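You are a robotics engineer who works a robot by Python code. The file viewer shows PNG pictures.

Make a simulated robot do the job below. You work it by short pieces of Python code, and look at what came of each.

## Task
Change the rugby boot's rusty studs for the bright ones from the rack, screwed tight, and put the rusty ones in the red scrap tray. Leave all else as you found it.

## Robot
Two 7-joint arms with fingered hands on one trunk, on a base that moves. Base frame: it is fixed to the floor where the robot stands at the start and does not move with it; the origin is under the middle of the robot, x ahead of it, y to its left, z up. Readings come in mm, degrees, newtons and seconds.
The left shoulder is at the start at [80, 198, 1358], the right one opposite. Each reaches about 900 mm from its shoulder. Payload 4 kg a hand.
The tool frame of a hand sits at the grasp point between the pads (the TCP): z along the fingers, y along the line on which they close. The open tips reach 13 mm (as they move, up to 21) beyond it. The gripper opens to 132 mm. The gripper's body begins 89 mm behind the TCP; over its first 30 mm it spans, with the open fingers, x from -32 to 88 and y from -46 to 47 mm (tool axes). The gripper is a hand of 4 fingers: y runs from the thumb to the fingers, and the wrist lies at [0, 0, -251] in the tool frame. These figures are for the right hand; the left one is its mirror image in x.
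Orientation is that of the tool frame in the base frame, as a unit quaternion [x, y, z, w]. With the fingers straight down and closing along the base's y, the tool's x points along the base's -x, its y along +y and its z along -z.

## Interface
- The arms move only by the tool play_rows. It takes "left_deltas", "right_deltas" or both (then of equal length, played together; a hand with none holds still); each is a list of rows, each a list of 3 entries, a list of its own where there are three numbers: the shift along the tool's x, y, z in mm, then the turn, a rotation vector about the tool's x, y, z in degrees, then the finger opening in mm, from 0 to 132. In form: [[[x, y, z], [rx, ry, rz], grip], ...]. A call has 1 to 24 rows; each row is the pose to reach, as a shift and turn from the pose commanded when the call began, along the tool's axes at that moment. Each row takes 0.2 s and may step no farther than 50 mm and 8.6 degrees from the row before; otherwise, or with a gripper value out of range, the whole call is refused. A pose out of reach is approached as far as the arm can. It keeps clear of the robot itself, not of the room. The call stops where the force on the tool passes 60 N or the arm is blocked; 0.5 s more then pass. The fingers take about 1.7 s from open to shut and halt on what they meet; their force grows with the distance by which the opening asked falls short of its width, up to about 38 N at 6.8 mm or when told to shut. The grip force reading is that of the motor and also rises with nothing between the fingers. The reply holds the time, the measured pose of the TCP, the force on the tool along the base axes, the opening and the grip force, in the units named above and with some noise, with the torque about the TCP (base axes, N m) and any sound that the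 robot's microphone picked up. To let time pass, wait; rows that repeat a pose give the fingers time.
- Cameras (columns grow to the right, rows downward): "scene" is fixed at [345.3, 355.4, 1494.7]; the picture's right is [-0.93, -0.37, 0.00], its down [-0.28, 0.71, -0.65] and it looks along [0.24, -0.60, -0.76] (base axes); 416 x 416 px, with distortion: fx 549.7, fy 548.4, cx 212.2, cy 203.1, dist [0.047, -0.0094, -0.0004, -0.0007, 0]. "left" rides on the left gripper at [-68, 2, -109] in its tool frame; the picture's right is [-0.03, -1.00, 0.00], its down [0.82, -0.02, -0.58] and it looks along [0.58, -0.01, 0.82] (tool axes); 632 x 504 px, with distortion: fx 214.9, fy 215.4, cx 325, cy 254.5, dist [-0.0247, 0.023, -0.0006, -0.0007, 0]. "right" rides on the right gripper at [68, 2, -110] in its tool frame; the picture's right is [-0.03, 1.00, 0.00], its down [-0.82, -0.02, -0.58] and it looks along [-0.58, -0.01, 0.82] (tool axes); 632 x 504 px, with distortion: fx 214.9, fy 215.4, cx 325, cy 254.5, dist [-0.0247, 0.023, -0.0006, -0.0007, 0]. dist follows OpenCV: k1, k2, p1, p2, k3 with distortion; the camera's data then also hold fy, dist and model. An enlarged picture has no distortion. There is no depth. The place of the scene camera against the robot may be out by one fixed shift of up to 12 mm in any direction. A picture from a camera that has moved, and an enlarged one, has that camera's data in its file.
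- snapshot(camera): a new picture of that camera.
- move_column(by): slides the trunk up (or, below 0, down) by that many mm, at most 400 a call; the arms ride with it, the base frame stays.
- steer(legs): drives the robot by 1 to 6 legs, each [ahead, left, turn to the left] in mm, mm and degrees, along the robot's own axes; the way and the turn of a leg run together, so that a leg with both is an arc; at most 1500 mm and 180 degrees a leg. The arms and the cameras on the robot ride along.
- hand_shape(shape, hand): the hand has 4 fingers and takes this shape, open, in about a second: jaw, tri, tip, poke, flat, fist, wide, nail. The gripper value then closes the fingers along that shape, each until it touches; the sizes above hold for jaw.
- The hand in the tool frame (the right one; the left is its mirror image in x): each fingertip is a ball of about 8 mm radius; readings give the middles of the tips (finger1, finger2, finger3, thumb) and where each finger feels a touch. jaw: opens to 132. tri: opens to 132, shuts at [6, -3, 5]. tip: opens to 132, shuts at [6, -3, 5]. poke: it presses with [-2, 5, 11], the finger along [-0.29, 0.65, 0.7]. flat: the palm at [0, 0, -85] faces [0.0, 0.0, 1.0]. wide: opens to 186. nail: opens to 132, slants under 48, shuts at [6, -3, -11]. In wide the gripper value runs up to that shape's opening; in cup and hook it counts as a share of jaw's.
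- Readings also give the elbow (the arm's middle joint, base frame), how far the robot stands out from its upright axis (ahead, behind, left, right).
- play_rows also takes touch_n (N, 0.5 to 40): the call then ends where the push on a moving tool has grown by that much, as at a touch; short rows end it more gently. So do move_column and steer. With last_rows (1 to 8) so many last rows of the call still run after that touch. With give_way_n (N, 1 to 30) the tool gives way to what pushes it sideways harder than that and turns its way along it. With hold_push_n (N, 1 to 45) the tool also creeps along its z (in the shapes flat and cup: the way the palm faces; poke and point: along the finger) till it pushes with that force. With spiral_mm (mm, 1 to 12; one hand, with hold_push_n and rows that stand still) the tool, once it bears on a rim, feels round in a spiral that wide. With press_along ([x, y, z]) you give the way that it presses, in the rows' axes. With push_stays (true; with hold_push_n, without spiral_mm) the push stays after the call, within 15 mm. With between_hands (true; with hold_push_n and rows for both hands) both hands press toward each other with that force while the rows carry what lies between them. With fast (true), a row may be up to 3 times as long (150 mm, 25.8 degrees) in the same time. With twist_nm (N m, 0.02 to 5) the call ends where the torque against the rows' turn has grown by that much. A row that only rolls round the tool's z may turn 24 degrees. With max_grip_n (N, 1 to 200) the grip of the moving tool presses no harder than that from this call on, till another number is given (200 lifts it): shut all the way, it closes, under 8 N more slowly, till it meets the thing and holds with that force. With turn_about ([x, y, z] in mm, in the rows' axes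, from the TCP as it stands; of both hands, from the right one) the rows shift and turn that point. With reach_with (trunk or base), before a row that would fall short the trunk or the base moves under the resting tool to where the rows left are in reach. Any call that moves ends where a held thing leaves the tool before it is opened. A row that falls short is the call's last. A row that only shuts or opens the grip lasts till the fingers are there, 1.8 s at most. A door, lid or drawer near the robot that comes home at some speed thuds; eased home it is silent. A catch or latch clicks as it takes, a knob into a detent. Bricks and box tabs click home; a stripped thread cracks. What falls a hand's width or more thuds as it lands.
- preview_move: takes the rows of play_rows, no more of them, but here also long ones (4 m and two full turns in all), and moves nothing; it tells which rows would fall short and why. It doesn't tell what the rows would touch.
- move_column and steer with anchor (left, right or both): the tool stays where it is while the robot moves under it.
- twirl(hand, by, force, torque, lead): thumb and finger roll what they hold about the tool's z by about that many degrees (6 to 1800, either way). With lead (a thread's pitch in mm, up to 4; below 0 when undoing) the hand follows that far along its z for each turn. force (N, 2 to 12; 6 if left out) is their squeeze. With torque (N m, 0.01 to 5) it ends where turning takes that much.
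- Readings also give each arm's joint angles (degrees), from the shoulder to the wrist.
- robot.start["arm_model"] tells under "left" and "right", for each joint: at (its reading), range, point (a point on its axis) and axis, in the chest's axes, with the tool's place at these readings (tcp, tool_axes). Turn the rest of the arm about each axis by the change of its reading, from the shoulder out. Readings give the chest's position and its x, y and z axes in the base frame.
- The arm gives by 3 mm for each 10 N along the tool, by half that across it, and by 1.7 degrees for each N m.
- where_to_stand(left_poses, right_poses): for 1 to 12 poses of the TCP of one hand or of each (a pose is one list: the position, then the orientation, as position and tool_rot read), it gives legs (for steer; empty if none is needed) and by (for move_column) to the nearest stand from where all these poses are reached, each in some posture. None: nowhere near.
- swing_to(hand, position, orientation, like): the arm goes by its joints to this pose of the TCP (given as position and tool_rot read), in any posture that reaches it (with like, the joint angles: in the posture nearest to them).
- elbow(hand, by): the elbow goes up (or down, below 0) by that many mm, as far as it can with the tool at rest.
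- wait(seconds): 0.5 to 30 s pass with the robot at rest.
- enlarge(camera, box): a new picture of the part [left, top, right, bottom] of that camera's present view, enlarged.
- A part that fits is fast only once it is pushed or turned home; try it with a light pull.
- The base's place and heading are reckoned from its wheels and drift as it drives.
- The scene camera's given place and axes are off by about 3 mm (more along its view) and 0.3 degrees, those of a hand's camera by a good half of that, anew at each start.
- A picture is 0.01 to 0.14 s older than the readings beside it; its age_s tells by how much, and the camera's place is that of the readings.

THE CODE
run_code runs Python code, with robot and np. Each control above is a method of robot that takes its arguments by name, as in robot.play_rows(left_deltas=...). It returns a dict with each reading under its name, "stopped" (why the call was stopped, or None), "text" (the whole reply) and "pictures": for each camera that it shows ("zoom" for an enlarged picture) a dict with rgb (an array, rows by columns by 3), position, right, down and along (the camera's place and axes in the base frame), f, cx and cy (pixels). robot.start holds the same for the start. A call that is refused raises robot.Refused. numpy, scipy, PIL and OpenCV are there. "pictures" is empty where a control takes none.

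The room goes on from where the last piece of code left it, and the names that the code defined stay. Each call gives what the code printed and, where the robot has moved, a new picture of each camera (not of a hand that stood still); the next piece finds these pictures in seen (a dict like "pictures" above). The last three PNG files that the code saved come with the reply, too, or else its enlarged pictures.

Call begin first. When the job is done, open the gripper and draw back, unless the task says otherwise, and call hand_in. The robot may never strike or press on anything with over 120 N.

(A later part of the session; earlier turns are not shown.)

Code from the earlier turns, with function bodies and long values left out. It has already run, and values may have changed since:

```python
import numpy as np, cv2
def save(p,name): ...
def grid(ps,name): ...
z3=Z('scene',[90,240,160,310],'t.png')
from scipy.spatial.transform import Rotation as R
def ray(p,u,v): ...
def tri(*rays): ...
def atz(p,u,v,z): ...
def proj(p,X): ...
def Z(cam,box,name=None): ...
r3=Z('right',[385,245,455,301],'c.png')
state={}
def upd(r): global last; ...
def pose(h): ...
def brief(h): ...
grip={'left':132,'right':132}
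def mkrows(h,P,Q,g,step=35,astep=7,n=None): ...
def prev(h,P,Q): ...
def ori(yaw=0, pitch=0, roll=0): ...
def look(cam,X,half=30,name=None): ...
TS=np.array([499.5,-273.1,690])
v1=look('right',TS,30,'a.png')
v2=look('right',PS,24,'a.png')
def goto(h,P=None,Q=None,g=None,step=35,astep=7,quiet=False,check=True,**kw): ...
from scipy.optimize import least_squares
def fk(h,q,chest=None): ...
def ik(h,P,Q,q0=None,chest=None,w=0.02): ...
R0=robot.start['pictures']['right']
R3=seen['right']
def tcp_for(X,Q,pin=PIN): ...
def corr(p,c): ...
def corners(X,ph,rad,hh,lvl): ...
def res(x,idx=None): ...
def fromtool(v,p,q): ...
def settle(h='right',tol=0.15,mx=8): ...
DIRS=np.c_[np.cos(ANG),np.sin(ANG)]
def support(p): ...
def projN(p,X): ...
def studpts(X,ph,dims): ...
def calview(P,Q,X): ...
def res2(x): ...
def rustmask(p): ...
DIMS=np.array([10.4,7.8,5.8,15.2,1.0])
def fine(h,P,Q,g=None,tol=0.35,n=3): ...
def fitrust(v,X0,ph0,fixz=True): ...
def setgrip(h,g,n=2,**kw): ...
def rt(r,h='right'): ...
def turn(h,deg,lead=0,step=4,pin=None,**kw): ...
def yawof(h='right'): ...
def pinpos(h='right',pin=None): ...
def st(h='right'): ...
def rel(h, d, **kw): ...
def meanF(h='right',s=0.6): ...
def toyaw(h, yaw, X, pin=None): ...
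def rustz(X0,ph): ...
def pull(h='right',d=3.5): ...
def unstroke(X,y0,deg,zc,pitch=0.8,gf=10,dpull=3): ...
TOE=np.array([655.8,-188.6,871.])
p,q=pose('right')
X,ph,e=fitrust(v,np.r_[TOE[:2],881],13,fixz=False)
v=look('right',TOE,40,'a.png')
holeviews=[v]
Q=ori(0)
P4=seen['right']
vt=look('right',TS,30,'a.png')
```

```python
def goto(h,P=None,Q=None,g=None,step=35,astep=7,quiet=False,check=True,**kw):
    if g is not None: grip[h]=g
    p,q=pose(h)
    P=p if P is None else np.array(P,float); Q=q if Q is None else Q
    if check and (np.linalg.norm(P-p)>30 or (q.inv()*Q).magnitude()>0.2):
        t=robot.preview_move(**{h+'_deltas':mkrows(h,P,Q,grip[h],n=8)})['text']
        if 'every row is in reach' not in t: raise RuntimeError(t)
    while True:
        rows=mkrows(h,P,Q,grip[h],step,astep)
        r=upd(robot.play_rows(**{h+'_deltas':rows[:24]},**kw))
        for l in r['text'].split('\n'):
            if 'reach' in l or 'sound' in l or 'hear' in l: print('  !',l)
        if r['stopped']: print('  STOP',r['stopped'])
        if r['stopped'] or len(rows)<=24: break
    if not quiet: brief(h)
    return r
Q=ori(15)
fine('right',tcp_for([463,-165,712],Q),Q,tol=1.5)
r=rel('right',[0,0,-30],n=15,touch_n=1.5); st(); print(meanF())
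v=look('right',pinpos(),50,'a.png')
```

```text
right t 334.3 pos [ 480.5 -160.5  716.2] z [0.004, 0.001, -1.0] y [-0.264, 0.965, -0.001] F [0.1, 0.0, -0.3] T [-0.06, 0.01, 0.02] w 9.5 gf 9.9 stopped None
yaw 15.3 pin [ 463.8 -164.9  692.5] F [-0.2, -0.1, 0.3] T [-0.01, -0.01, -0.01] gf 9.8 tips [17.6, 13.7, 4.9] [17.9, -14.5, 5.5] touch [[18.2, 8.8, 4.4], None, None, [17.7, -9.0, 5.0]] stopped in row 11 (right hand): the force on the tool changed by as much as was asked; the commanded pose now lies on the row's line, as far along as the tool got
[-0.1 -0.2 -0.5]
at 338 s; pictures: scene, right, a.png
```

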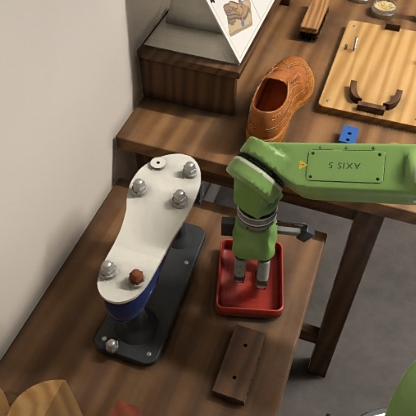

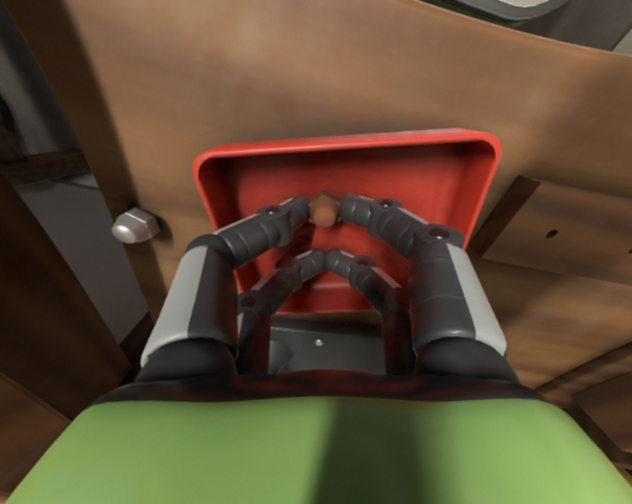

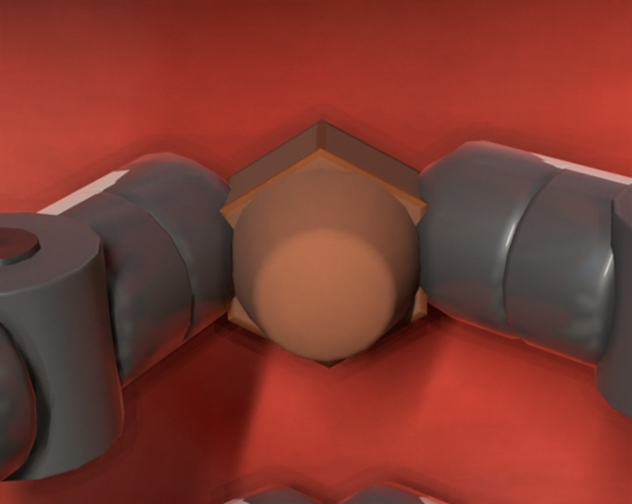

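```python
vt2=look('right',TS+[3,0,3],40,'a.png')
setgrip('right',30,max_grip_n=200)
r=rel('right',[0,0,60],n=5); rt(r)
```

```text
time_s: 340.7
right_position: [481.3, -161.9, 759.2]
right_tool_rot: [-0.133, 0.991, 0.0, 0.002]
right_ft_force: [0.8, 0.4, -1.2]
right_torque: [-0.01, 0.04, 0.01]
right_gripper_width: 30.8
right_finger_force: 0.0
right_shape: tip
right_fingertips: [[18.7, 23.0, 4.6], [-18.3, 22.7, 4.6], [-18.1, -23.1, 5.4], [18.4, -22.5, 5.1]]
right_joint angles: [-5.2, 0.4, 21.3, 66.1, 146.4, 106.1, 46.3]
right joints allow a turn about the tool's z of: [120.0, -220.0]
stops so far: 1
at 341 s; pictures: scene, right, a.png
```

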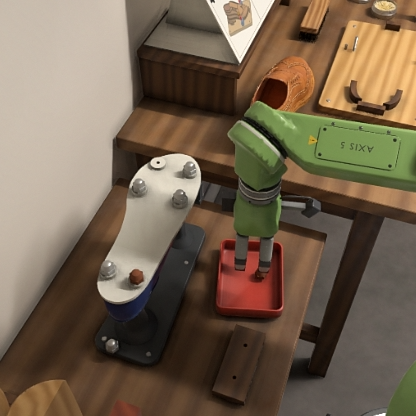

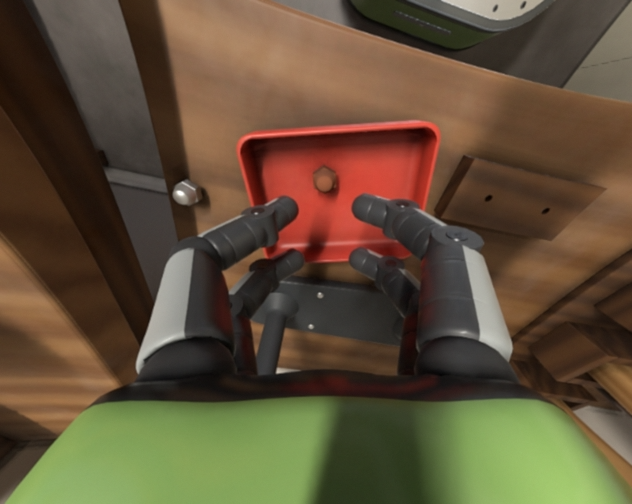

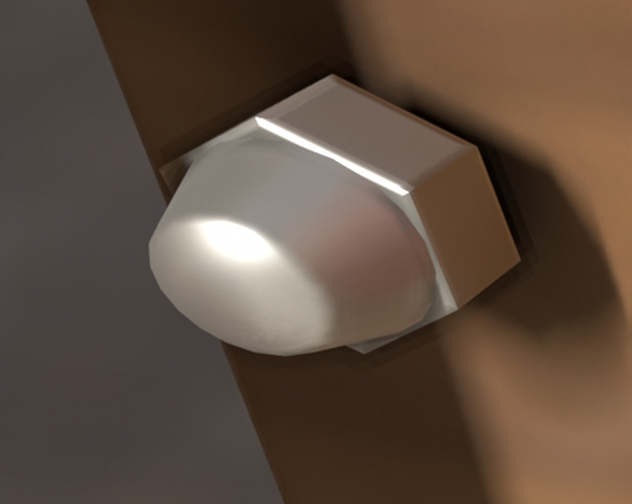

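```python
goto('right',[470,-140,930],ori(0),quiet=True)
PIN2=np.array([-18.,0,5]); PIN1=np.array([18.,0,5]); PIN=PIN2
HEEL=np.array([589,21,871.])
hv=[]
for yaw in (0,55,-55):
    Q=ori(yaw); goto('right',tcp_for(HEEL+[0,0,40],Q,PIN2),Q,g=34,quiet=True); settle()
    v=look('right',HEEL+[10,0,8],60); hv.append(v)
    w=look('right',HEEL+[0,0,8],30)
    print(fitrust(w,HEEL,0), fitrust(w,HEEL,0,False)[0], state['right_joint angles'])
grid(hv[:2],'a.png')
```

```text
(array([586.3,  11.7, 871. ]), np.float64(0.38794251688593545), np.float64(1.2069718841001502)) [595.4  10.4 852.7] [-23.9, 29.3, 19.7, 53.1, 133.9, 128.4, 68.0]
(array([591.2,   5.8, 871. ]), np.float64(52.333452069244814), np.float64(1.9711095880785972)) [599.3  13.5 845.6] [-22.4, 26.4, 25.7, 49.3, 135.6, 125.6, 13.3]
(array([591.2,  19.7, 871. ]), np.float64(56.88135430554541), np.float64(1.109276475956932)) [596.7  11.4 853. ] [-25.1, 35.4, 11.6, 54.6, 134.7, 127.6, 124.7]
at 353 s; pictures: scene, right, a.png
```

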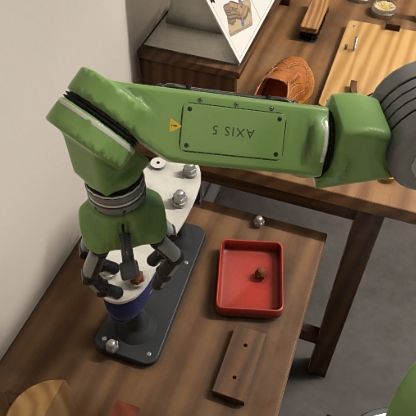

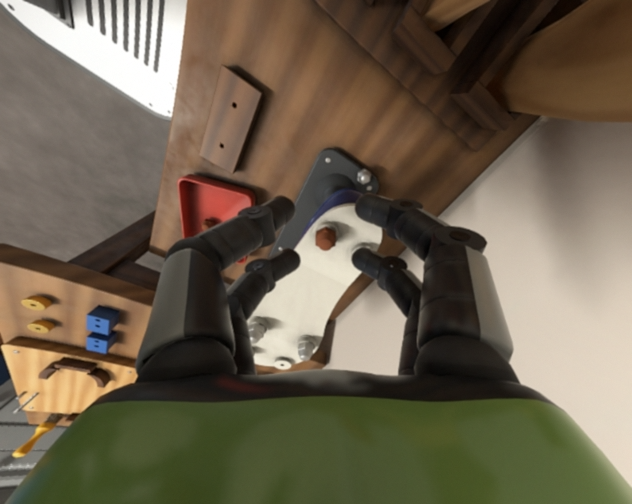

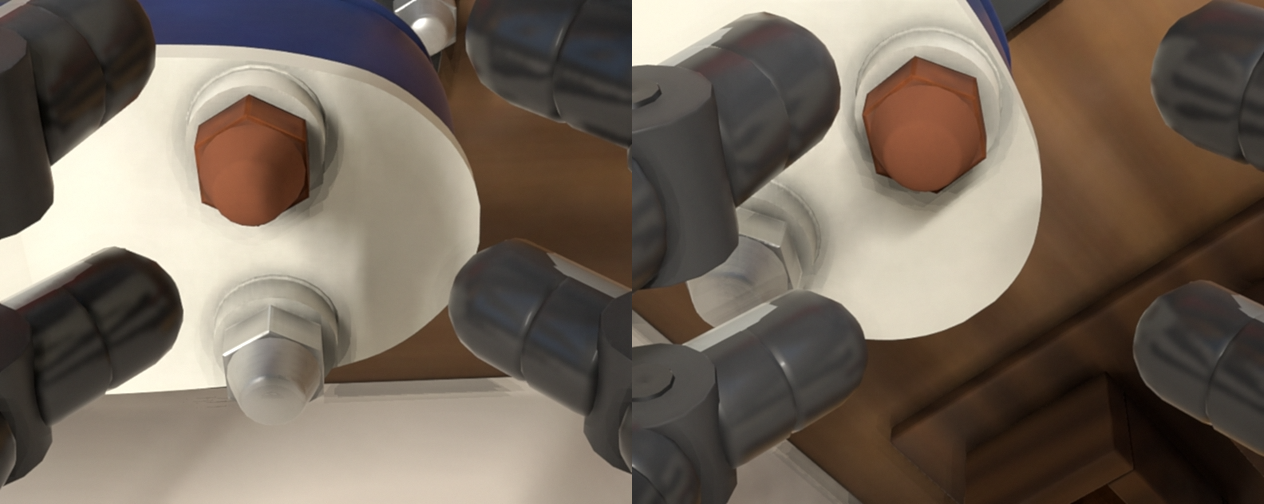

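```python
def fitmulti(vs,X0,tilt=False):
    sups=[support(v) for v in vs]
    def f(y):
        pts=studpts(np.zeros(3),y[3],DIMS)
        if tilt: pts=R.from_rotvec([y[4],y[5],0],degrees=True).apply(pts)
        return np.concatenate([((projN(v,pts+y[:3])@DIRS.T).max(0)-s)*np.linalg.norm(v['position']-y[:3])/v['f'] for v,s in zip(vs,sups)])
    b=min((least_squares(f,np.r_[X0,d,0,0],loss='soft_l1',f_scale=0.3) for d in(0,20,40)),key=lambda s:s.cost)
    return b.x,np.round(np.sqrt((b.fun.reshape(len(vs),-1)**2).mean(1)),2).tolist()
print(fitmulti(hv,[596,11,853])); print(fitmulti(hv,[596,11,853],True))
for v in hv: print(fitrust(v,np.array([596,11,853.]),0,False))
print('scene',atz(z3,270,188,869),atz(z3,100,137,869))
save(hv[2],'a.png')
```

```text
(array([596.6,  10.7, 851.5, -57.6,   0. ,   0. ]), [0.48, 0.17, 0.38])
(array([596.7,  10.9, 851.4,   2.4,   2.4,  -1. ]), [0.47, 0.2, 0.36])
(array([596.6,  10.2, 850.5]), np.float64(2.3139207978924503), np.float64(0.025649142080518793))
(array([596.7,  11. , 851.1]), np.float64(2.488608518255525), np.float64(0.02327234398243765))
(array([597.4,  10.3, 850.8]), np.float64(1.6676397464417292), np.float64(0.04582544741444664))
scene [591.2  11.5 869. ] [633.9  13.3 869. ]
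at 353 s; pictures: a.png
```

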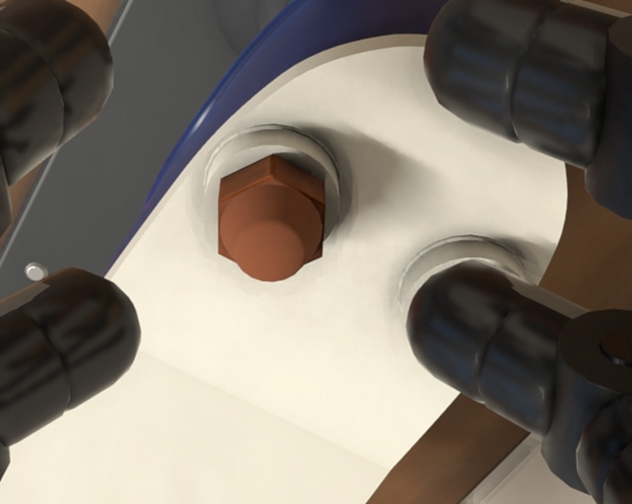

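```python
HEEL=np.array([596.7,10.7,851.2]); PIN=PIN2
def st(h='right'):
    t=state[h+'_fingertips']; a,b=(0,3) if (PIN[0]>0)==(h=='right') else (1,2)
    print('yaw %.1f'%yawof(h),'pin',pinpos(h),'F',state[h+'_ft_force'],'T',state[h+'_torque'],'gf',state[h+'_finger_force'],'tips',t[a],t[b],'touch',last.get(h+'_touch'),last['stopped'])
Q=ori(2)
goto('right',tcp_for(HEEL+[0,0,35],Q,PIN2),Q,g=30,quiet=True)
fine('right',tcp_for(HEEL+[0,0,20],Q,PIN2),Q,tol=0.7)
goto('right',tcp_for(HEEL+[0,0,8.5],Q,PIN2),Q,step=4,touch_n=4,quiet=True); settle(); st()
v=look('right',HEEL+[0,0,8],45,'a.png'); X,ph,e=fitrust(v,HEEL,0,False); p,q=pose('right'); print(X,ph,e,q.inv().apply(X-p))
setgrip('right',0,3,max_grip_n=18); st()
v=look('right',HEEL+[0,0,8],45,'b.png')
```

```text
right t 360.6 pos [577.5  11.1 877.3] z [-0.002, -0.0, -1.0] y [-0.04, 0.999, 0.0] F [0.5, 0.2, 0.4] T [-0.02, -0.03, 0.01] w 28.5 gf 0.0 stopped None
yaw 1.7 pin [597.8  11.1 860.1] F [0.5, 0.2, 0.0] T [0.05, -0.03, 0.0] gf 0.0 tips [-17.7, 22.2, 5.0] [-18.0, -23.4, 5.5] touch None None
[596.2  10.9 851.3] 2.024519230009176 0.03645920192344408 [-16.5  -0.2  13.8]
yaw 1.7 pin [596.7  10.8 861.5] F [0.0, -0.2, 3.7] T [0.0, -0.06, 0.01] gf 8.7 tips [-17.7, 12.0, 4.2] [-17.7, -16.1, 4.5] touch [None, [-18.4, 8.0, 8.7], [-18.0, -11.4, 7.6], None] None
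at 365 s; pictures: scene, right, a.png, b.png
```

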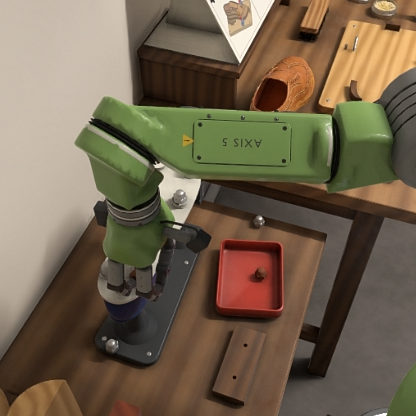

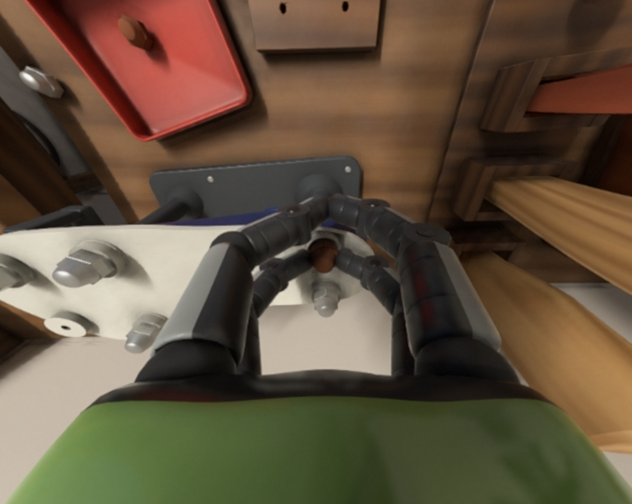

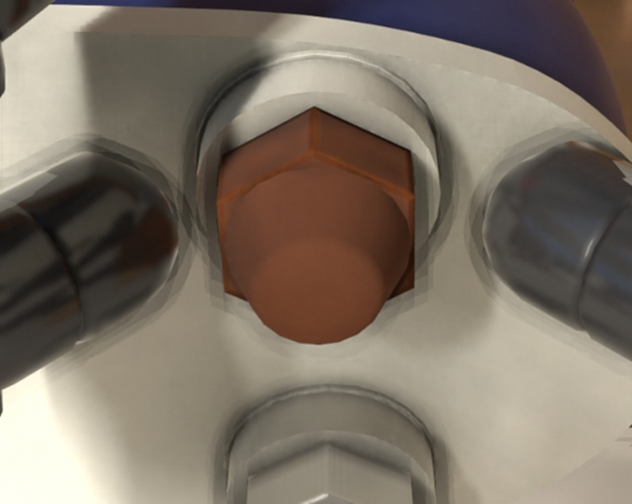

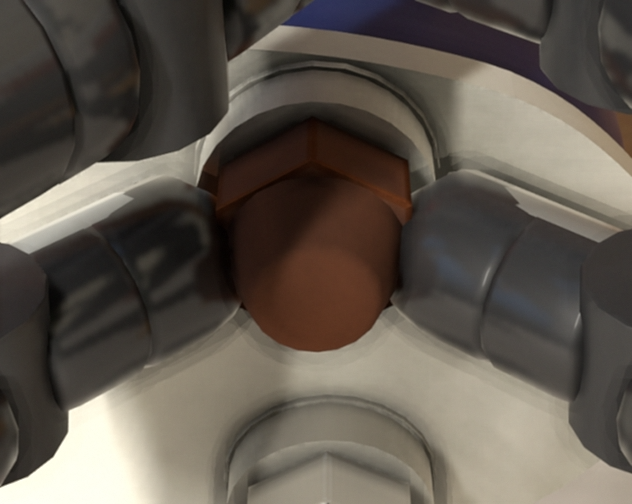

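```python
setgrip('right',30,max_grip_n=200); st()
goto('right',tcp_for(HEEL+[0,-0.5,6.8],Q,PIN2),Q,step=4,quiet=True); settle(); st()
setgrip('right',0,5,max_grip_n=18); st()
for i in range(5):
    turn('right',-4,step=2); st()
v=look('right',HEEL+[0,0,8],45,'b.png')
```

```text
yaw 1.7 pin [597.2  11.4 858.4] F [-0.7, 0.6, 0.1] T [-0.02, -0.02, -0.01] gf 0.0 tips [-18.1, 23.3, 4.0] [-17.1, -24.1, 4.9] touch None None
yaw 1.7 pin [596.4   9.8 858.7] F [0.3, 0.8, -0.7] T [-0.01, 0.01, -0.02] gf 0.0 tips [-18.1, 23.3, 4.0] [-17.1, -24.1, 4.9] touch None None
yaw 2.3 pin [597.8   9.7 859.9] F [-0.5, -0.6, 3.6] T [-0.05, -0.08, -0.01] gf 13.9 tips [-17.6, 12.7, 4.1] [-17.4, -14.1, 4.0] touch [None, [-17.1, 11.0, 10.5], [-16.7, -11.5, 12.4], None] None
yaw 5.6 pin [597.7  10.  861. ] F [-0.8, -0.8, 3.0] T [0.0, -0.03, -0.08] gf 18.3 tips [-17.6, 12.7, 4.1] [-17.4, -14.1, 4.0] touch [None, [-16.7, 12.0, 12.1], [-15.1, -11.8, 12.0], None] None
yaw 9.8 pin [597.1   9.5 860.8] F [1.2, 1.2, 3.6] T [0.06, -0.07, -0.1] gf 17.7 tips [-17.6, 12.7, 4.1] [-17.4, -14.1, 4.0] touch [None, [-17.3, 10.6, 11.9], [-15.5, -12.8, 12.5], None] None
yaw 13.9 pin [598.2  10.6 859.6] F [1.8, 1.1, 4.0] T [0.07, -0.08, -0.08] gf 17.5 tips [-17.6, 12.7, 4.1] [-17.4, -14.1, 4.0] touch [None, [-18.3, 10.8, 13.0], [-16.0, -12.1, 8.8], None] None
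yaw 17.8 pin [598.9  10.3 860.8] F [2.7, 1.9, 4.6] T [0.11, -0.1, -0.05] gf 18.0 tips [-17.6, 12.7, 4.1] [-17.4, -14.1, 4.0] touch [None, [-17.9, 10.9, 11.7], [-15.6, -11.6, 8.9], None] None
yaw 22.4 pin [599.3  11.  862.3] F [1.6, 2.2, 4.6] T [0.08, -0.08, -0.01] gf 18.2 tips [-17.6, 12.7, 4.1] [-17.6, -12.8, 3.7] touch [None, [-18.2, 10.5, 11.8], [-14.6, -10.7, 10.7], None] None
at 374 s; pictures: scene, right, b.png
```

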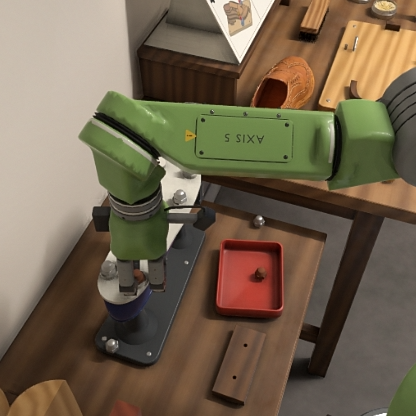

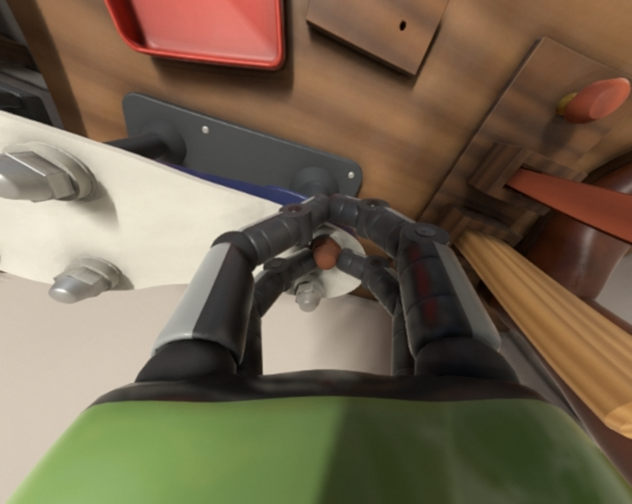

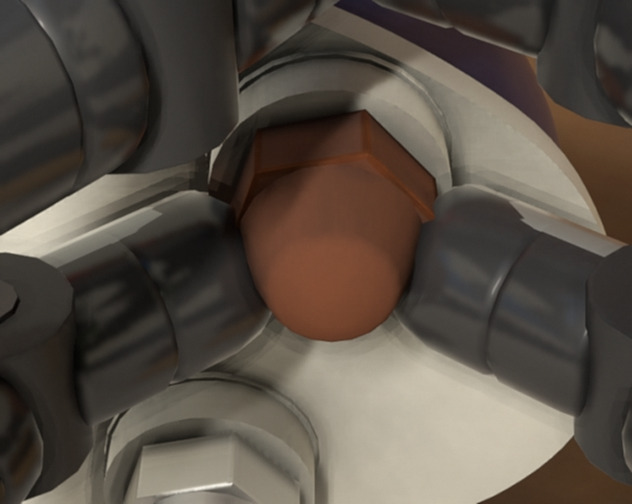

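```python
setgrip('right',30,max_grip_n=200)
Q=ori(2)
fine('right',tcp_for([596.7,10.3,862.6],Q,PIN2),Q,tol=0.5); st()
v=look('right',HEEL+[0,0,8],45); X,ph,e=fitrust(v,HEEL,0,False); p,q=pose('right'); print(X,ph,e,q.inv().apply(X-p))
setgrip('right',0,8,max_grip_n=20); st()
for i in range(5):
    turn('right',-4,step=2); st()
v=look('right',HEEL+[0,0,8],45,'b.png')
```

```text
right t 380.9 pos [578.6  10.4 867.5] z [-0.002, 0.006, -1.0] y [-0.04, 0.999, 0.006] F [0.4, 0.0, -0.6] T [0.01, -0.02, 0.01] w 30.3 gf 0.1 stopped None
yaw 2.3 pin [596.6  11.1 862.5] F [0.4, 0.0, -0.6] T [0.01, -0.02, 0.01] gf 0.1 tips [-19.3, 22.3, 5.5] [-17.5, -24.2, 5.2] touch None None
[596.4  10.9 852.5] 1.7938766974477574 0.03205678755011586 [-17.8  -0.3  15. ]
yaw 2.4 pin [596.6  11.3 861.9] F [0.7, 0.7, -0.9] T [0.0, 0.04, 0.02] gf 20.4 tips [-18.2, 12.0, 4.1] [-17.8, -15.9, 3.5] touch [None, [-18.1, 7.3, 4.2], [-18.3, -10.9, 3.8], None] None
yaw 6.1 pin [596.   11.2 862.6] F [-0.5, 1.6, -2.2] T [0.0, 0.07, -0.07] gf 20.0 tips [-18.2, 12.0, 4.1] [-17.8, -15.9, 3.5] touch [None, [-18.4, 7.6, 4.8], [-18.6, -11.1, 3.7], None] None
yaw 10.0 pin [597.6  11.8 862. ] F [-0.5, 0.1, 0.2] T [0.02, -0.03, -0.17] gf 20.4 tips [-18.2, 12.0, 4.1] [-17.8, -15.9, 3.5] touch [None, [-17.4, 7.7, 4.2], [-19.1, -11.0, 4.0], None] None
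yaw 14.0 pin [596.7  11.2 863.4] F [0.0, 1.7, -1.7] T [-0.04, 0.07, -0.16] gf 19.8 tips [-17.9, 11.6, 5.3] [-17.8, -15.9, 3.5] touch [None, [-18.2, 7.6, 6.0], [-19.6, -10.7, 3.9], None] None
yaw 17.7 pin [596.1  10.2 863. ] F [-1.1, 0.6, -3.0] T [-0.03, 0.07, -0.19] gf 19.8 tips [-17.9, 11.6, 5.3] [-17.8, -15.9, 3.5] touch [None, [-18.3, 8.8, 5.1], [-19.2, -11.3, 4.3], None] None
yaw 21.9 pin [595.5  11.3 863. ] F [-2.5, -0.1, -1.5] T [-0.04, 0.04, -0.13] gf 20.0 tips [-18.3, 11.4, 3.9] [-17.8, -15.9, 3.5] touch [None, [-18.5, 8.5, 4.1], [-18.4, -11.0, 4.6], None] None
at 387 s; pictures: scene, right, b.png
```

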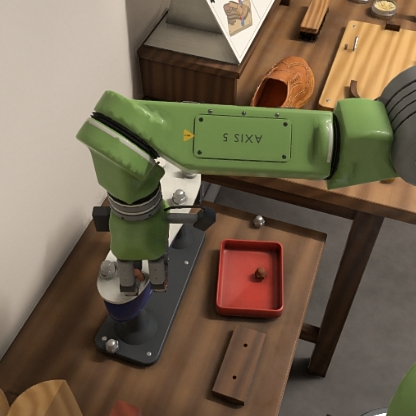

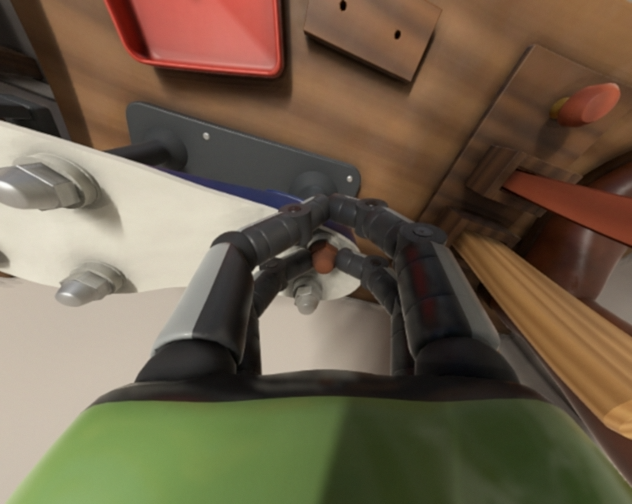

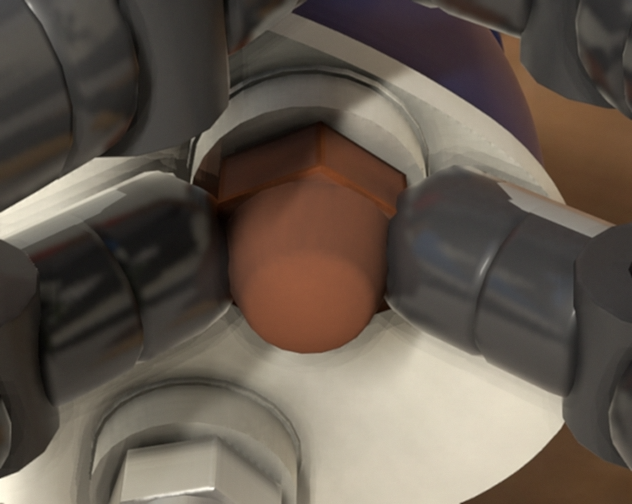

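```python
turn('right',-42,step=6,pin=np.array([-18,-1.7,5])); st()
HEEL=np.array([596.6,10.7,853.8]); turned=58
def unstroke(X,y0,deg,zc,pitch=0.8,gf=10,dpull=3,dopull=True):
    if grip['right']<25: setgrip('right',29,max_grip_n=200)
    toyaw('right',y0,np.r_[X[:2],zc]); Fo=state['right_ft_force']; to=last.get('right_touch')
    Xs,ph,e,v=rustz(np.r_[X[:2],zc-8],0)
    setgrip('right',0,3,max_grip_n=gf)
    t=np.array(state['right_fingertips']); a,b=(0,3) if PIN[0]>0 else (1,2); pin=np.array([PIN[0],(t[a,1]+t[b,1])/2*0.7,5])
    turn('right',-deg,lead=-pitch*deg/360,step=8,pin=pin); F=state['right_ft_force']; T=state['right_torque']
    df,dz=pull(d=dpull) if dopull else (-9,0)
    print('open',Fo,to,'seen',Xs,'ph %.1f e %.2f'%(ph,e),'pin',pin,'F',F,'T',T,'pull %.1f dz %.1f'%(df,dz),last.get('right_touch'))
    return df,ph,e
y0=-59
for i in range(2):
    df,ph,e=unstroke(HEEL,y0,120,862.7,dopull=False); turned+=120
v=look('right',HEEL+[10,0,8],70,'b.png')
```

```text
yaw 64.3 pin [596.    9.9 861.8] F [0.9, -1.2, -0.6] T [0.0, -0.01, -0.03] gf 20.4 tips [-18.3, 11.4, 3.9] [-17.8, -15.9, 3.5] touch [None, [-17.4, 6.8, 4.2], [-19.6, -11.5, 4.8], None] None
open [0.1, 0.8, -0.8] None seen [597.5   9.7 852.5] ph 1.1 e 0.04 pin [-18.    0.1   5. ] F [-0.9, -2.5, -0.4] T [0.03, -0.01, -0.04] pull -9.0 dz 0.0 [None, [-20.3, 11.1, 9.1], [-17.8, -9.0, 5.0], None]
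open [-0.7, -0.1, -0.4] None seen [597.4  10.1 853.8] ph 59.7 e 0.04 pin [-18.    0.4   5. ] F [0.1, -2.6, -0.4] T [-0.02, 0.01, -0.03] pull -9.0 dz 0.0 [None, [-18.2, 9.0, 4.1], [-19.0, -9.1, 4.5], None]
at 414 s; pictures: scene, right, b.png
```

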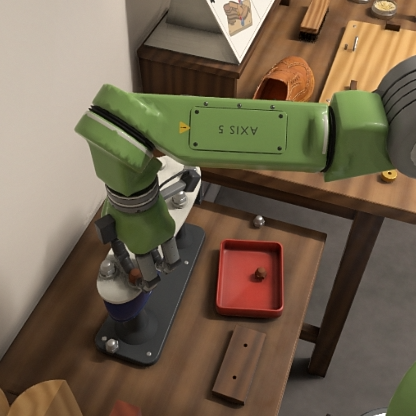

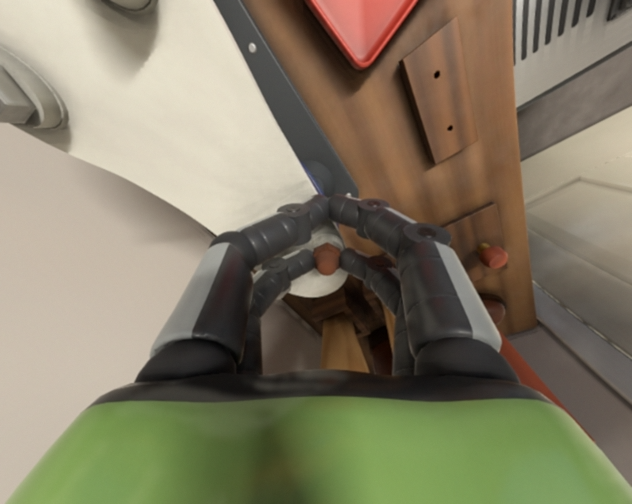

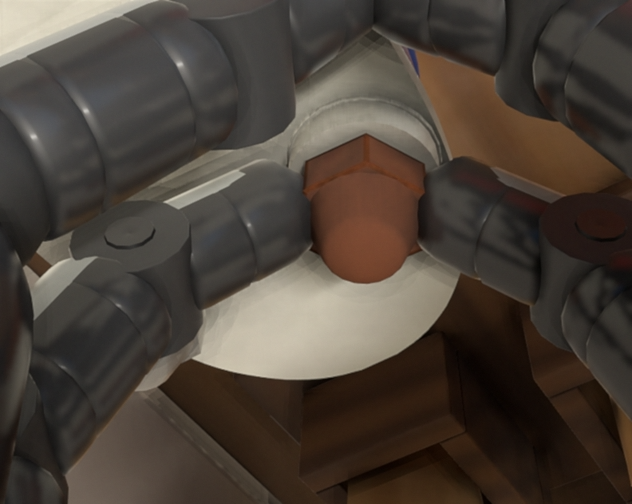

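```python
for i in range(12):
    dp=turned+120>850
    df,ph,e=unstroke(HEEL,-59.5,121.5,max(862.8,860.2+turned/360*0.8),dopull=dp); turned+=120
    if df>-1.2: print('free?'); break
    if dp: rel('right',[0,0,-3])
print(turned)
v=look('right',HEEL+[0,0,8],50,'b.png')
```

```text
open [0.4, 1.0, -0.5] None seen [597.1  11.7 855.4] ph 57.7 e 0.04 pin [-18.    0.9   5. ] F [-0.1, -3.4, -0.5] T [0.01, 0.0, -0.04] pull -9.0 dz 0.0 [None, [-18.7, 9.3, 4.7], [-19.1, -10.0, 4.8], None]
open [-0.4, 0.5, 0.7] None seen [596.6  10.3 854.9] ph 58.0 e 0.06 pin [-18.    0.2   5. ] F [1.3, -0.4, -0.2] T [-0.03, 0.01, -0.07] pull -9.0 dz 0.0 [None, [-17.7, 8.6, 4.3], [-19.7, -9.3, 4.7], None]
open [0.7, 0.7, -1.1] None seen [597.7  12.9 855.5] ph 57.7 e 0.04 pin [-18.    0.3   5. ] F [0.3, -4.6, -0.5] T [-0.04, -0.01, -0.04] pull -9.0 dz 0.0 [None, [-18.0, 9.6, 4.2], [-19.0, -9.8, 3.7], None]
open [-0.5, -0.3, 0.5] None seen [597.2  11.2 855.3] ph 57.9 e 0.06 pin [-18.    1.3   5. ] F [-1.6, -3.7, 1.7] T [0.03, -0.02, -0.02] pull -9.0 dz 0.0 [None, [-18.0, 10.5, 4.9], [-18.6, -7.5, 5.5], None]
open [-0.2, -0.6, 0.0] None seen [596.9  10.1 854.9] ph 58.0 e 0.07 pin [-18.    0.5   5. ] F [-0.7, -4.5, -0.4] T [-0.03, 0.01, -0.01] pull -4.0 dz 1.2 [None, [-18.0, 7.8, 3.5], [-19.1, -9.9, 4.6], None]
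open [0.0, 0.1, -0.6] None seen [596.7  11.2 856.3] ph 57.9 e 0.08 pin [-18.    0.4   5. ] F [-1.4, -5.2, -0.6] T [0.01, 0.02, -0.03] pull -4.2 dz 2.5 [None, [-18.4, 8.8, 4.8], [-18.8, -10.0, 5.5], None]
open [0.3, -0.7, -0.1] None seen [597.1  11.1 855.5] ph 57.9 e 0.08 pin [-18.   -0.3   5. ] F [-0.5, -3.8, 0.3] T [-0.02, 0.0, -0.04] pull -4.0 dz 0.5 [None, [-17.6, 7.5, 5.1], [-18.9, -10.8, 5.0], None]
open [-0.4, -0.8, -0.5] None seen [596.8  11.3 856.7] ph 58.6 e 0.09 pin [-18.   -0.3   5. ] F [-1.1, -6.0, -0.8] T [-0.08, 0.02, -0.05] pull -3.2 dz -0.7 [None, [-17.4, 7.1, 4.6], [-18.9, -11.4, 4.5], None]
open [-0.1, -0.4, 0.0] None seen [597.3  12.  856.5] ph 58.2 e 0.18 pin [-18.    1.3   5. ] F [-0.3, -1.4, -0.5] T [-0.01, -0.04, 0.01] pull -4.4 dz 2.2 [None, [-17.7, 10.5, 5.7], [-19.5, -8.0, 4.7], None]
open [0.3, -0.2, 0.4] None seen [597.4  12.1 857.6] ph 58.5 e 0.09 pin [-18.    1.8   5. ] F [-0.2, -1.2, -0.2] T [0.0, 0.02, 0.01] pull -0.0 dz 4.2 [None, [-19.4, 10.5, 5.0], [-18.9, -6.8, 5.4], None]
free?
1498
at 552 s; pictures: scene, right, b.png
```

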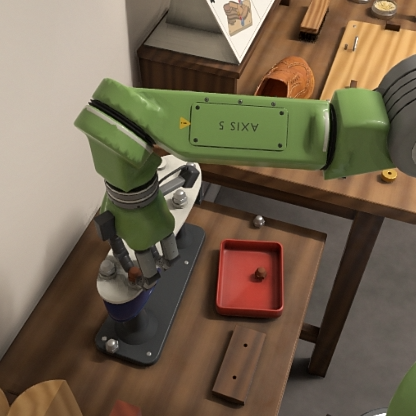

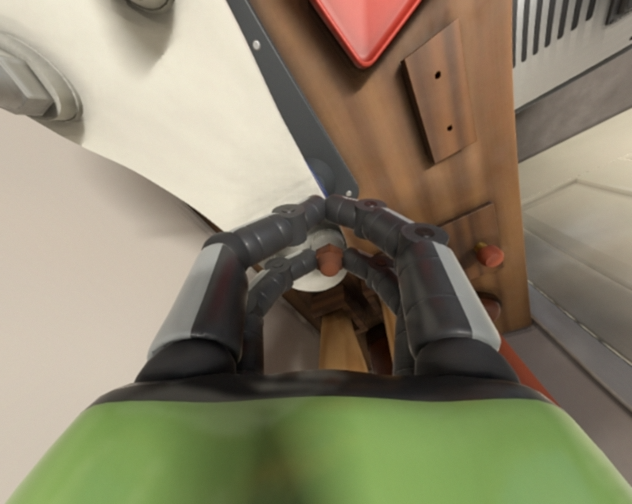

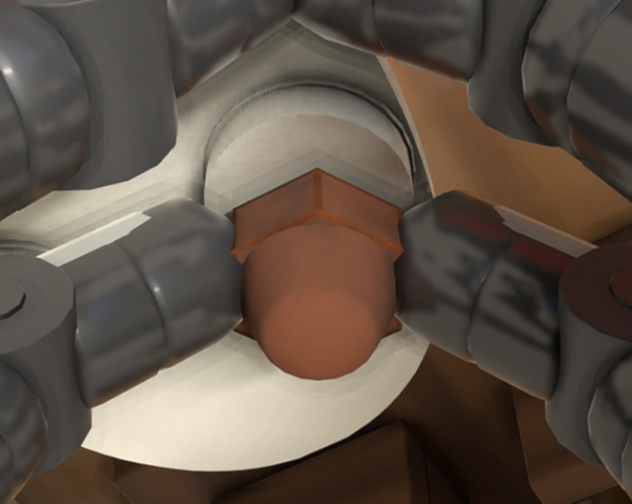

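```python
REF2=v; p,q=pose('right'); X,ph,e=fitrust(v,np.r_[HEEL[:2],862],0,False); print('in hand',q.inv().apply(X-p),ph,e); st()
rel('right',[0,0,4],hold=1); print(meanF()); st()
rel('right',[0,0,10]); settle(); v=look('right',HEEL,40,'a.png'); holeviews.append(v); st()
rel('right',[0,0,45])
Q=ori(90)
goto('right',tcp_for([475,-105,925],Q,PIN2),Q,quiet=True)
goto('right',tcp_for([470,-112,740],Q,PIN2),Q); settle(); st()
```

```text
in hand [-20.4   2.3  12.8] 1.1154485274284482 0.0350076671351019
yaw 61.6 pin [597.9   8.  867.9] F [0.0, 0.0, 0.4] T [-0.01, 0.03, 0.0] gf 10.3 tips [-17.5, 16.4, 4.4] [-17.4, -11.8, 5.0] touch [None, [-19.4, 10.5, 5.0], [-18.9, -6.8, 5.4], None] None
[-0.  -0.1 -0.1]
yaw 61.6 pin [598.7   8.6 871.5] F [0.1, -0.4, 0.0] T [0.01, 0.01, -0.01] gf 9.7 tips [-17.5, 16.4, 4.4] [-17.4, -11.8, 5.0] touch [None, [-17.8, 11.2, 4.2], [-18.8, -6.9, 5.1], None] None
yaw 61.6 pin [598.4   8.  881.4] F [-0.7, 0.5, 0.3] T [0.05, 0.0, 0.01] gf 10.1 tips [-17.5, 16.4, 4.4] [-17.4, -11.8, 5.0] touch [None, [-17.9, 10.0, 5.1], [-19.4, -7.0, 4.3], None] None
right t 560.2 pos [ 471.3 -129.8  746.1] z [-0.008, -0.003, -1.0] y [-1.0, -0.001, 0.008] F [-0.4, 0.6, -0.4] T [0.02, 0.02, 0.03] w 5.7 gf 9.9 stopped None
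yaw 90.1 pin [ 470.8 -111.9  741.4] F [-0.6, -0.5, 0.5] T [-0.01, 0.02, -0.01] gf 9.9 tips [-17.5, 16.4, 4.4] [-17.4, -11.8, 5.0] touch [None, [-18.1, 10.7, 4.9], [-18.7, -7.0, 4.2], None] None
at 562 s; pictures: scene, right, a.png
```

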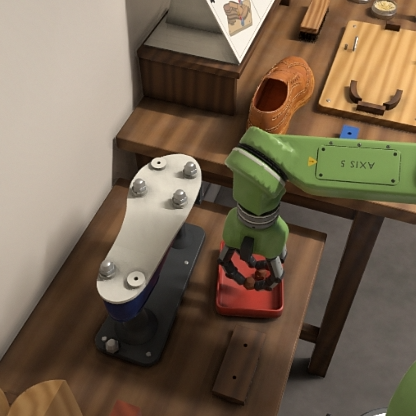

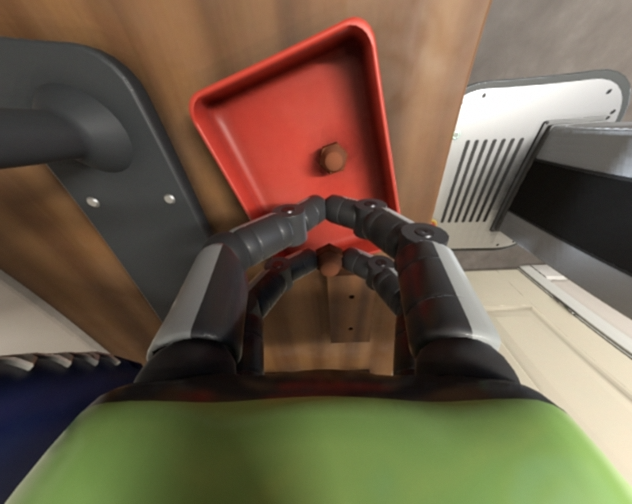

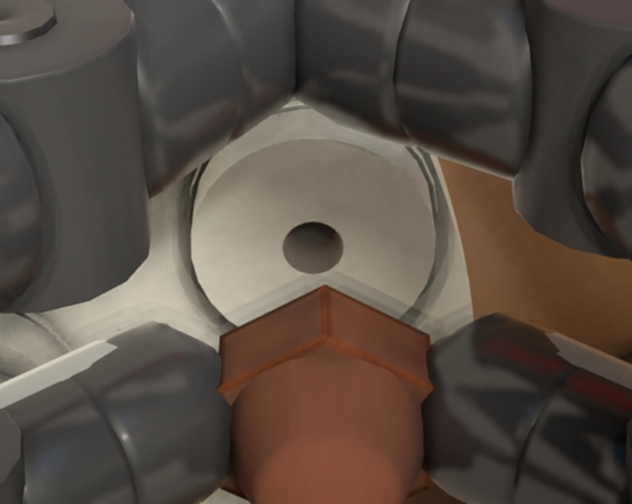

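```python
print('heel hole',atz(holeviews[-1],313,248,852.5),atz(holeviews[-1],313,248,854))
goto('right',tcp_for([468,-114,712],Q,PIN2),Q,quiet=True,step=10); settle(); st()
r=rel('right',[0,0,-15],n=8,touch_n=2); st()
setgrip('right',26,max_grip_n=200); st()
r=rel('right',[0,0,70],n=6); rt(r)
```

```text
heel hole [596.7  10.8 852.5] [596.3  10.  854. ]
yaw 90.1 pin [ 467.1 -113.1  709.2] F [-0.7, 0.3, 0.1] T [0.0, 0.03, -0.01] gf 10.0 tips [-17.5, 16.4, 4.4] [-17.4, -11.8, 5.0] touch [None, [-17.5, 11.6, 4.6], [-17.5, -7.5, 4.3], None] None
yaw 90.1 pin [ 468.8 -113.7  694.5] F [0.7, 0.1, -0.6] T [-0.03, 0.03, 0.03] gf 10.1 tips [-17.5, 16.4, 4.4] [-17.4, -11.8, 5.0] touch [None, [-18.6, 10.9, 5.1], [-17.8, -6.5, 4.8], None] None
yaw 90.1 pin [ 468.8 -113.6  694.7] F [1.2, 0.4, 0.8] T [-0.02, 0.0, 0.0] gf 0.0 tips [-18.0, 21.2, 5.3] [-17.5, -21.3, 5.0] touch [[20.4, 43.9, -7.7], None, None, None] None
time_s: 569.6
right_position: [468.6, -131.4, 770.1]
right_tool_rot: [0.708, -0.707, 0.001, -0.001]
right_ft_force: [-0.2, -0.3, -1.1]
right_torque: [0.04, 0.04, -0.01]
right_gripper_width: 27.0
right_finger_force: 0.2
right_shape: tip
right_fingertips: [[17.9, 20.8, 5.4], [-18.0, 21.2, 5.3], [-17.5, -21.3, 5.0], [18.5, -21.0, 4.7]]
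right_joint angles: [-9.6, -4.7, 28.6, 65.2, 145.5, 108.0, -25.1]
right joints allow a turn about the tool's z of: [200.0, -150.0]
stops so far: 1
at 570 s; pictures: scene, right
```

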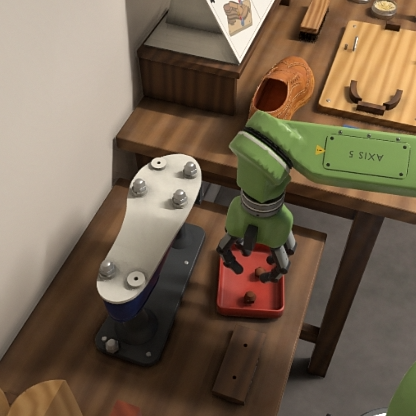

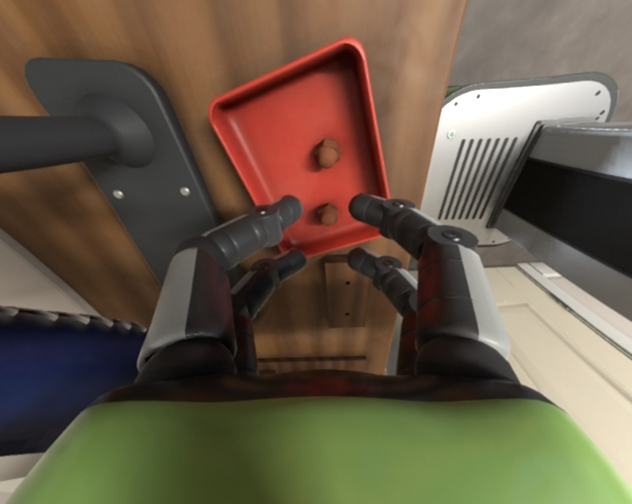

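```python
def fithex(obs,X0,fixz=False,tilt=False,verbose=True):
    # obs: list of (pic,[(u,v,level)])
    def model(y):
        Rt=R.from_rotvec([y[4],y[5],0],degrees=True) if tilt else R.identity()
        X=np.r_[y[:2],X0[2] if fixz else y[2]]
        return {l:Rt.apply(corners(np.zeros(3),y[3],10.4,8.0,l))+X for l in (0,1)}
    best=None
    for ph in (0,15,30,45):
        y=np.r_[X0,ph,0,0].astype(float)
        for it in range(3):
            M=model(y); idx=[]
            for p,o in obs:
                P={l:projN(p,M[l]) for l in (0,1)}; b=None
                for j in range(6):
                    sh=np.array(o[0][:2])-P[o[0][2]][j]
                    m=[np.argmin(np.linalg.norm(P[l]+sh-[u,v],axis=1)) for u,v,l in o]
                    e=sum(np.linalg.norm(P[l][mm]+sh-[u,v]) for (u,v,l),mm in zip(o,m))
                    if b is None or e<b[0]: b=(e,m)
                idx.append(b[1])
            def f(y):
                M=model(y); out=[]
                for (p,o),m in zip(obs,idx):
                    P={l:projN(p,M[l]) for l in (0,1)}; sc=np.linalg.norm(p['position']-X0)/p['f']
                    for (u,v,l),k in zip(o,m): out+=list((P[l][k]-[u,v])*sc)
                return np.array(out)
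            s=least_squares(f,y); y=s.x
        if best is None or s.cost<best.cost: best=s
    y=best.x; y[3]%=60
    if fixz: y[2]=X0[2]
    if verbose: print(y,'rms %.2f'%np.sqrt(np.mean(best.fun**2)))
    return y
oT=[(vt,[(291,152,0),(417,196,0),(470,310,0),(247,184,1),(372,230,1),(431,345,1),(360,414,1),(175,260,1)]),
(vt2,[(332,74,0),(477,147,0),(521,262,0),(258,119,1),(407,192,1),(457,310,1),(364,353,1),(160,168,1)]),
(v1,[(290,187,0),(391,203,0),(236,215,0),(434,245,0),(281,254,1),(383,268,1),(229,281,1)])]
y=fithex(oT,np.array([503,-273,684.]))
for o in oT: fithex([o],np.array([503,-273,684.]))
oP=[(v2,[(312,183,0),(381,202,0),(230,206,0),(314,248,1),(387,262,1),(231,266,1),(221,295,1)]),
    (r3,[(333,229,0),(297,243,0),(330,247,1),(305,265,1),(371,260,1)])]
fithex(oP[:1],np.array([636,53,697.])); fithex(oP,np.array([636,53,697.]))
Q=ori(-90)
goto('right',tcp_for([490,-200,800],ori(0),PIN2),ori(0),quiet=True)
goto('right',tcp_for([503,-262,800],Q,PIN2),Q,g=34); settle()
vt3=look('right',[503,-273,690],28,'a.png')
```

```text
[ 502.5 -273.2  684.9    7.3    0.     0. ] rms 0.68
[ 503.9 -275.1  682.9    7.5    0.     0. ] rms 0.12
[ 503.7 -275.2  682.     7.3    0.     0. ] rms 0.11
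[ 504.9 -273.6  684.2    7.6    0.     0. ] rms 0.09
[638.6  53.7 696.1   1.2   0.    0. ] rms 0.19
[634.   52.8 697.7   3.8   0.    0. ] rms 0.80
right t 576.1 pos [ 503.5 -243.7  804.8] z [-0.001, -0.004, -1.0] y [1.0, -0.001, -0.001] F [0.0, 0.5, 0.3] T [0.01, -0.04, 0.0] w 34.7 gf 0.0 stopped None
at 577 s; pictures: scene, right, a.png
```

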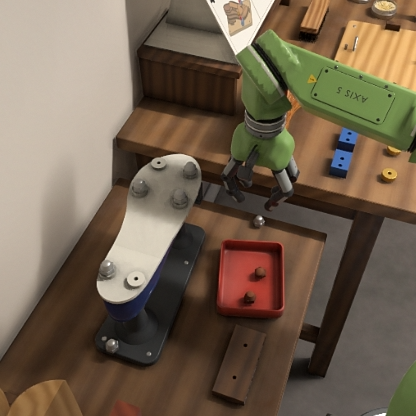

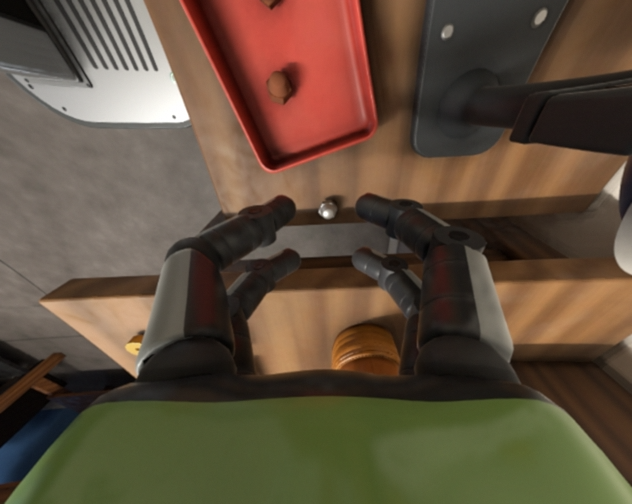

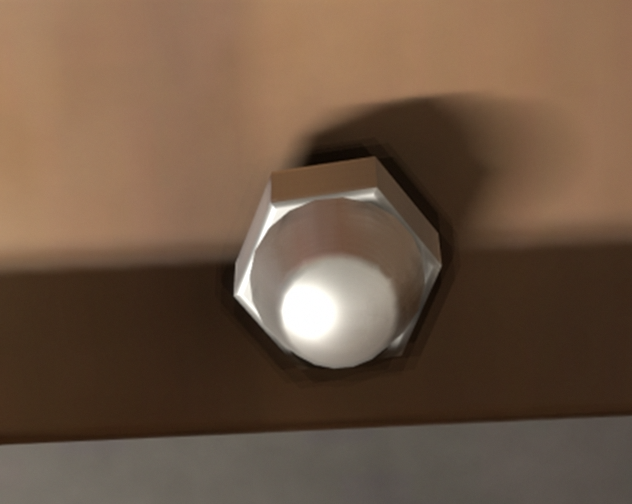

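```python
P5=seen['right']
fithex([(vt3,[(272,173,0),(374,156,0),(272,203,1),(377,188,1),(441,266,1),(234,294,1),(402,354,1)])],np.array([503,-273,684.]))
c,_=tri(ray(P5,41,301),ray(R0,222,76)); print('B corner',c,_)
for u,v in((150,295),(290,290),(390,289),(560,283)): print('B top edge',atz(P5,u,v,774))
for u,v in((290,269),(540,261)): print('B lower edge',ray(P5,u,v)[0]+ray(P5,u,v)[1]*((-304-P5['position'][1])/ray(P5,u,v)[1][1]))
for u,v in((270,172),(320,152),(374,133)): print('tray',atz(P5,u,v,703))
print('A edge',atz(vt3,330,429,678.5))
Z('right',[200,130,460,337],'a.png');
```

```text
[ 505.6 -275.2  684.     7.4    0.     0. ] rms 0.07
B corner [ 240.1 -317.4  775.1] [3.6 3.6]
B top edge [ 336.6 -318.9  774. ]
B top edge [ 469.2 -315.3  774. ]
B top edge [ 560.9 -316.3  774. ]
B top edge [ 710.8 -312.5  774. ]
B lower edge [ 468.4 -304.   757.5]
B lower edge [ 706.6 -304.   752.8]
tray [ 450.9 -228.9  703. ]
tray [ 499.3 -212.6  703. ]
tray [ 546.8 -198.5  703. ]
A edge [ 504.5 -298.9  678.5]
at 577 s; pictures: a.png
```

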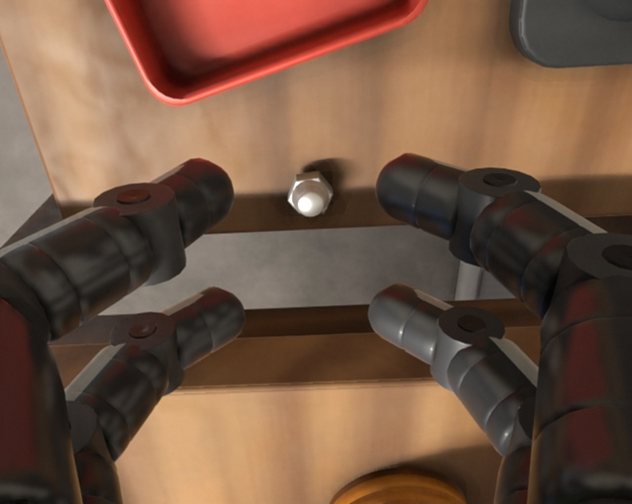

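```python
Q=ori(-69); TSx=np.array([504.8,-275,684.])
goto('right',tcp_for([504.8,-272,790],Q,PIN2),Q,g=32,quiet=True); settle()
goto('right',tcp_for([504.8,-273,715],Q,PIN2),Q,step=8,touch_n=3,quiet=True); settle(); st()
w1=look('right',TSx+[0,0,8],45,'a.png')
```

```text
yaw -69.2 pin [ 506.3 -273.3  715.3] F [0.0, -0.4, -0.1] T [0.02, 0.01, 0.02] gf 0.1 tips [-17.9, 24.0, 4.3] [-18.4, -23.7, 5.4] touch None None
at 584 s; pictures: scene, right, a.png
```

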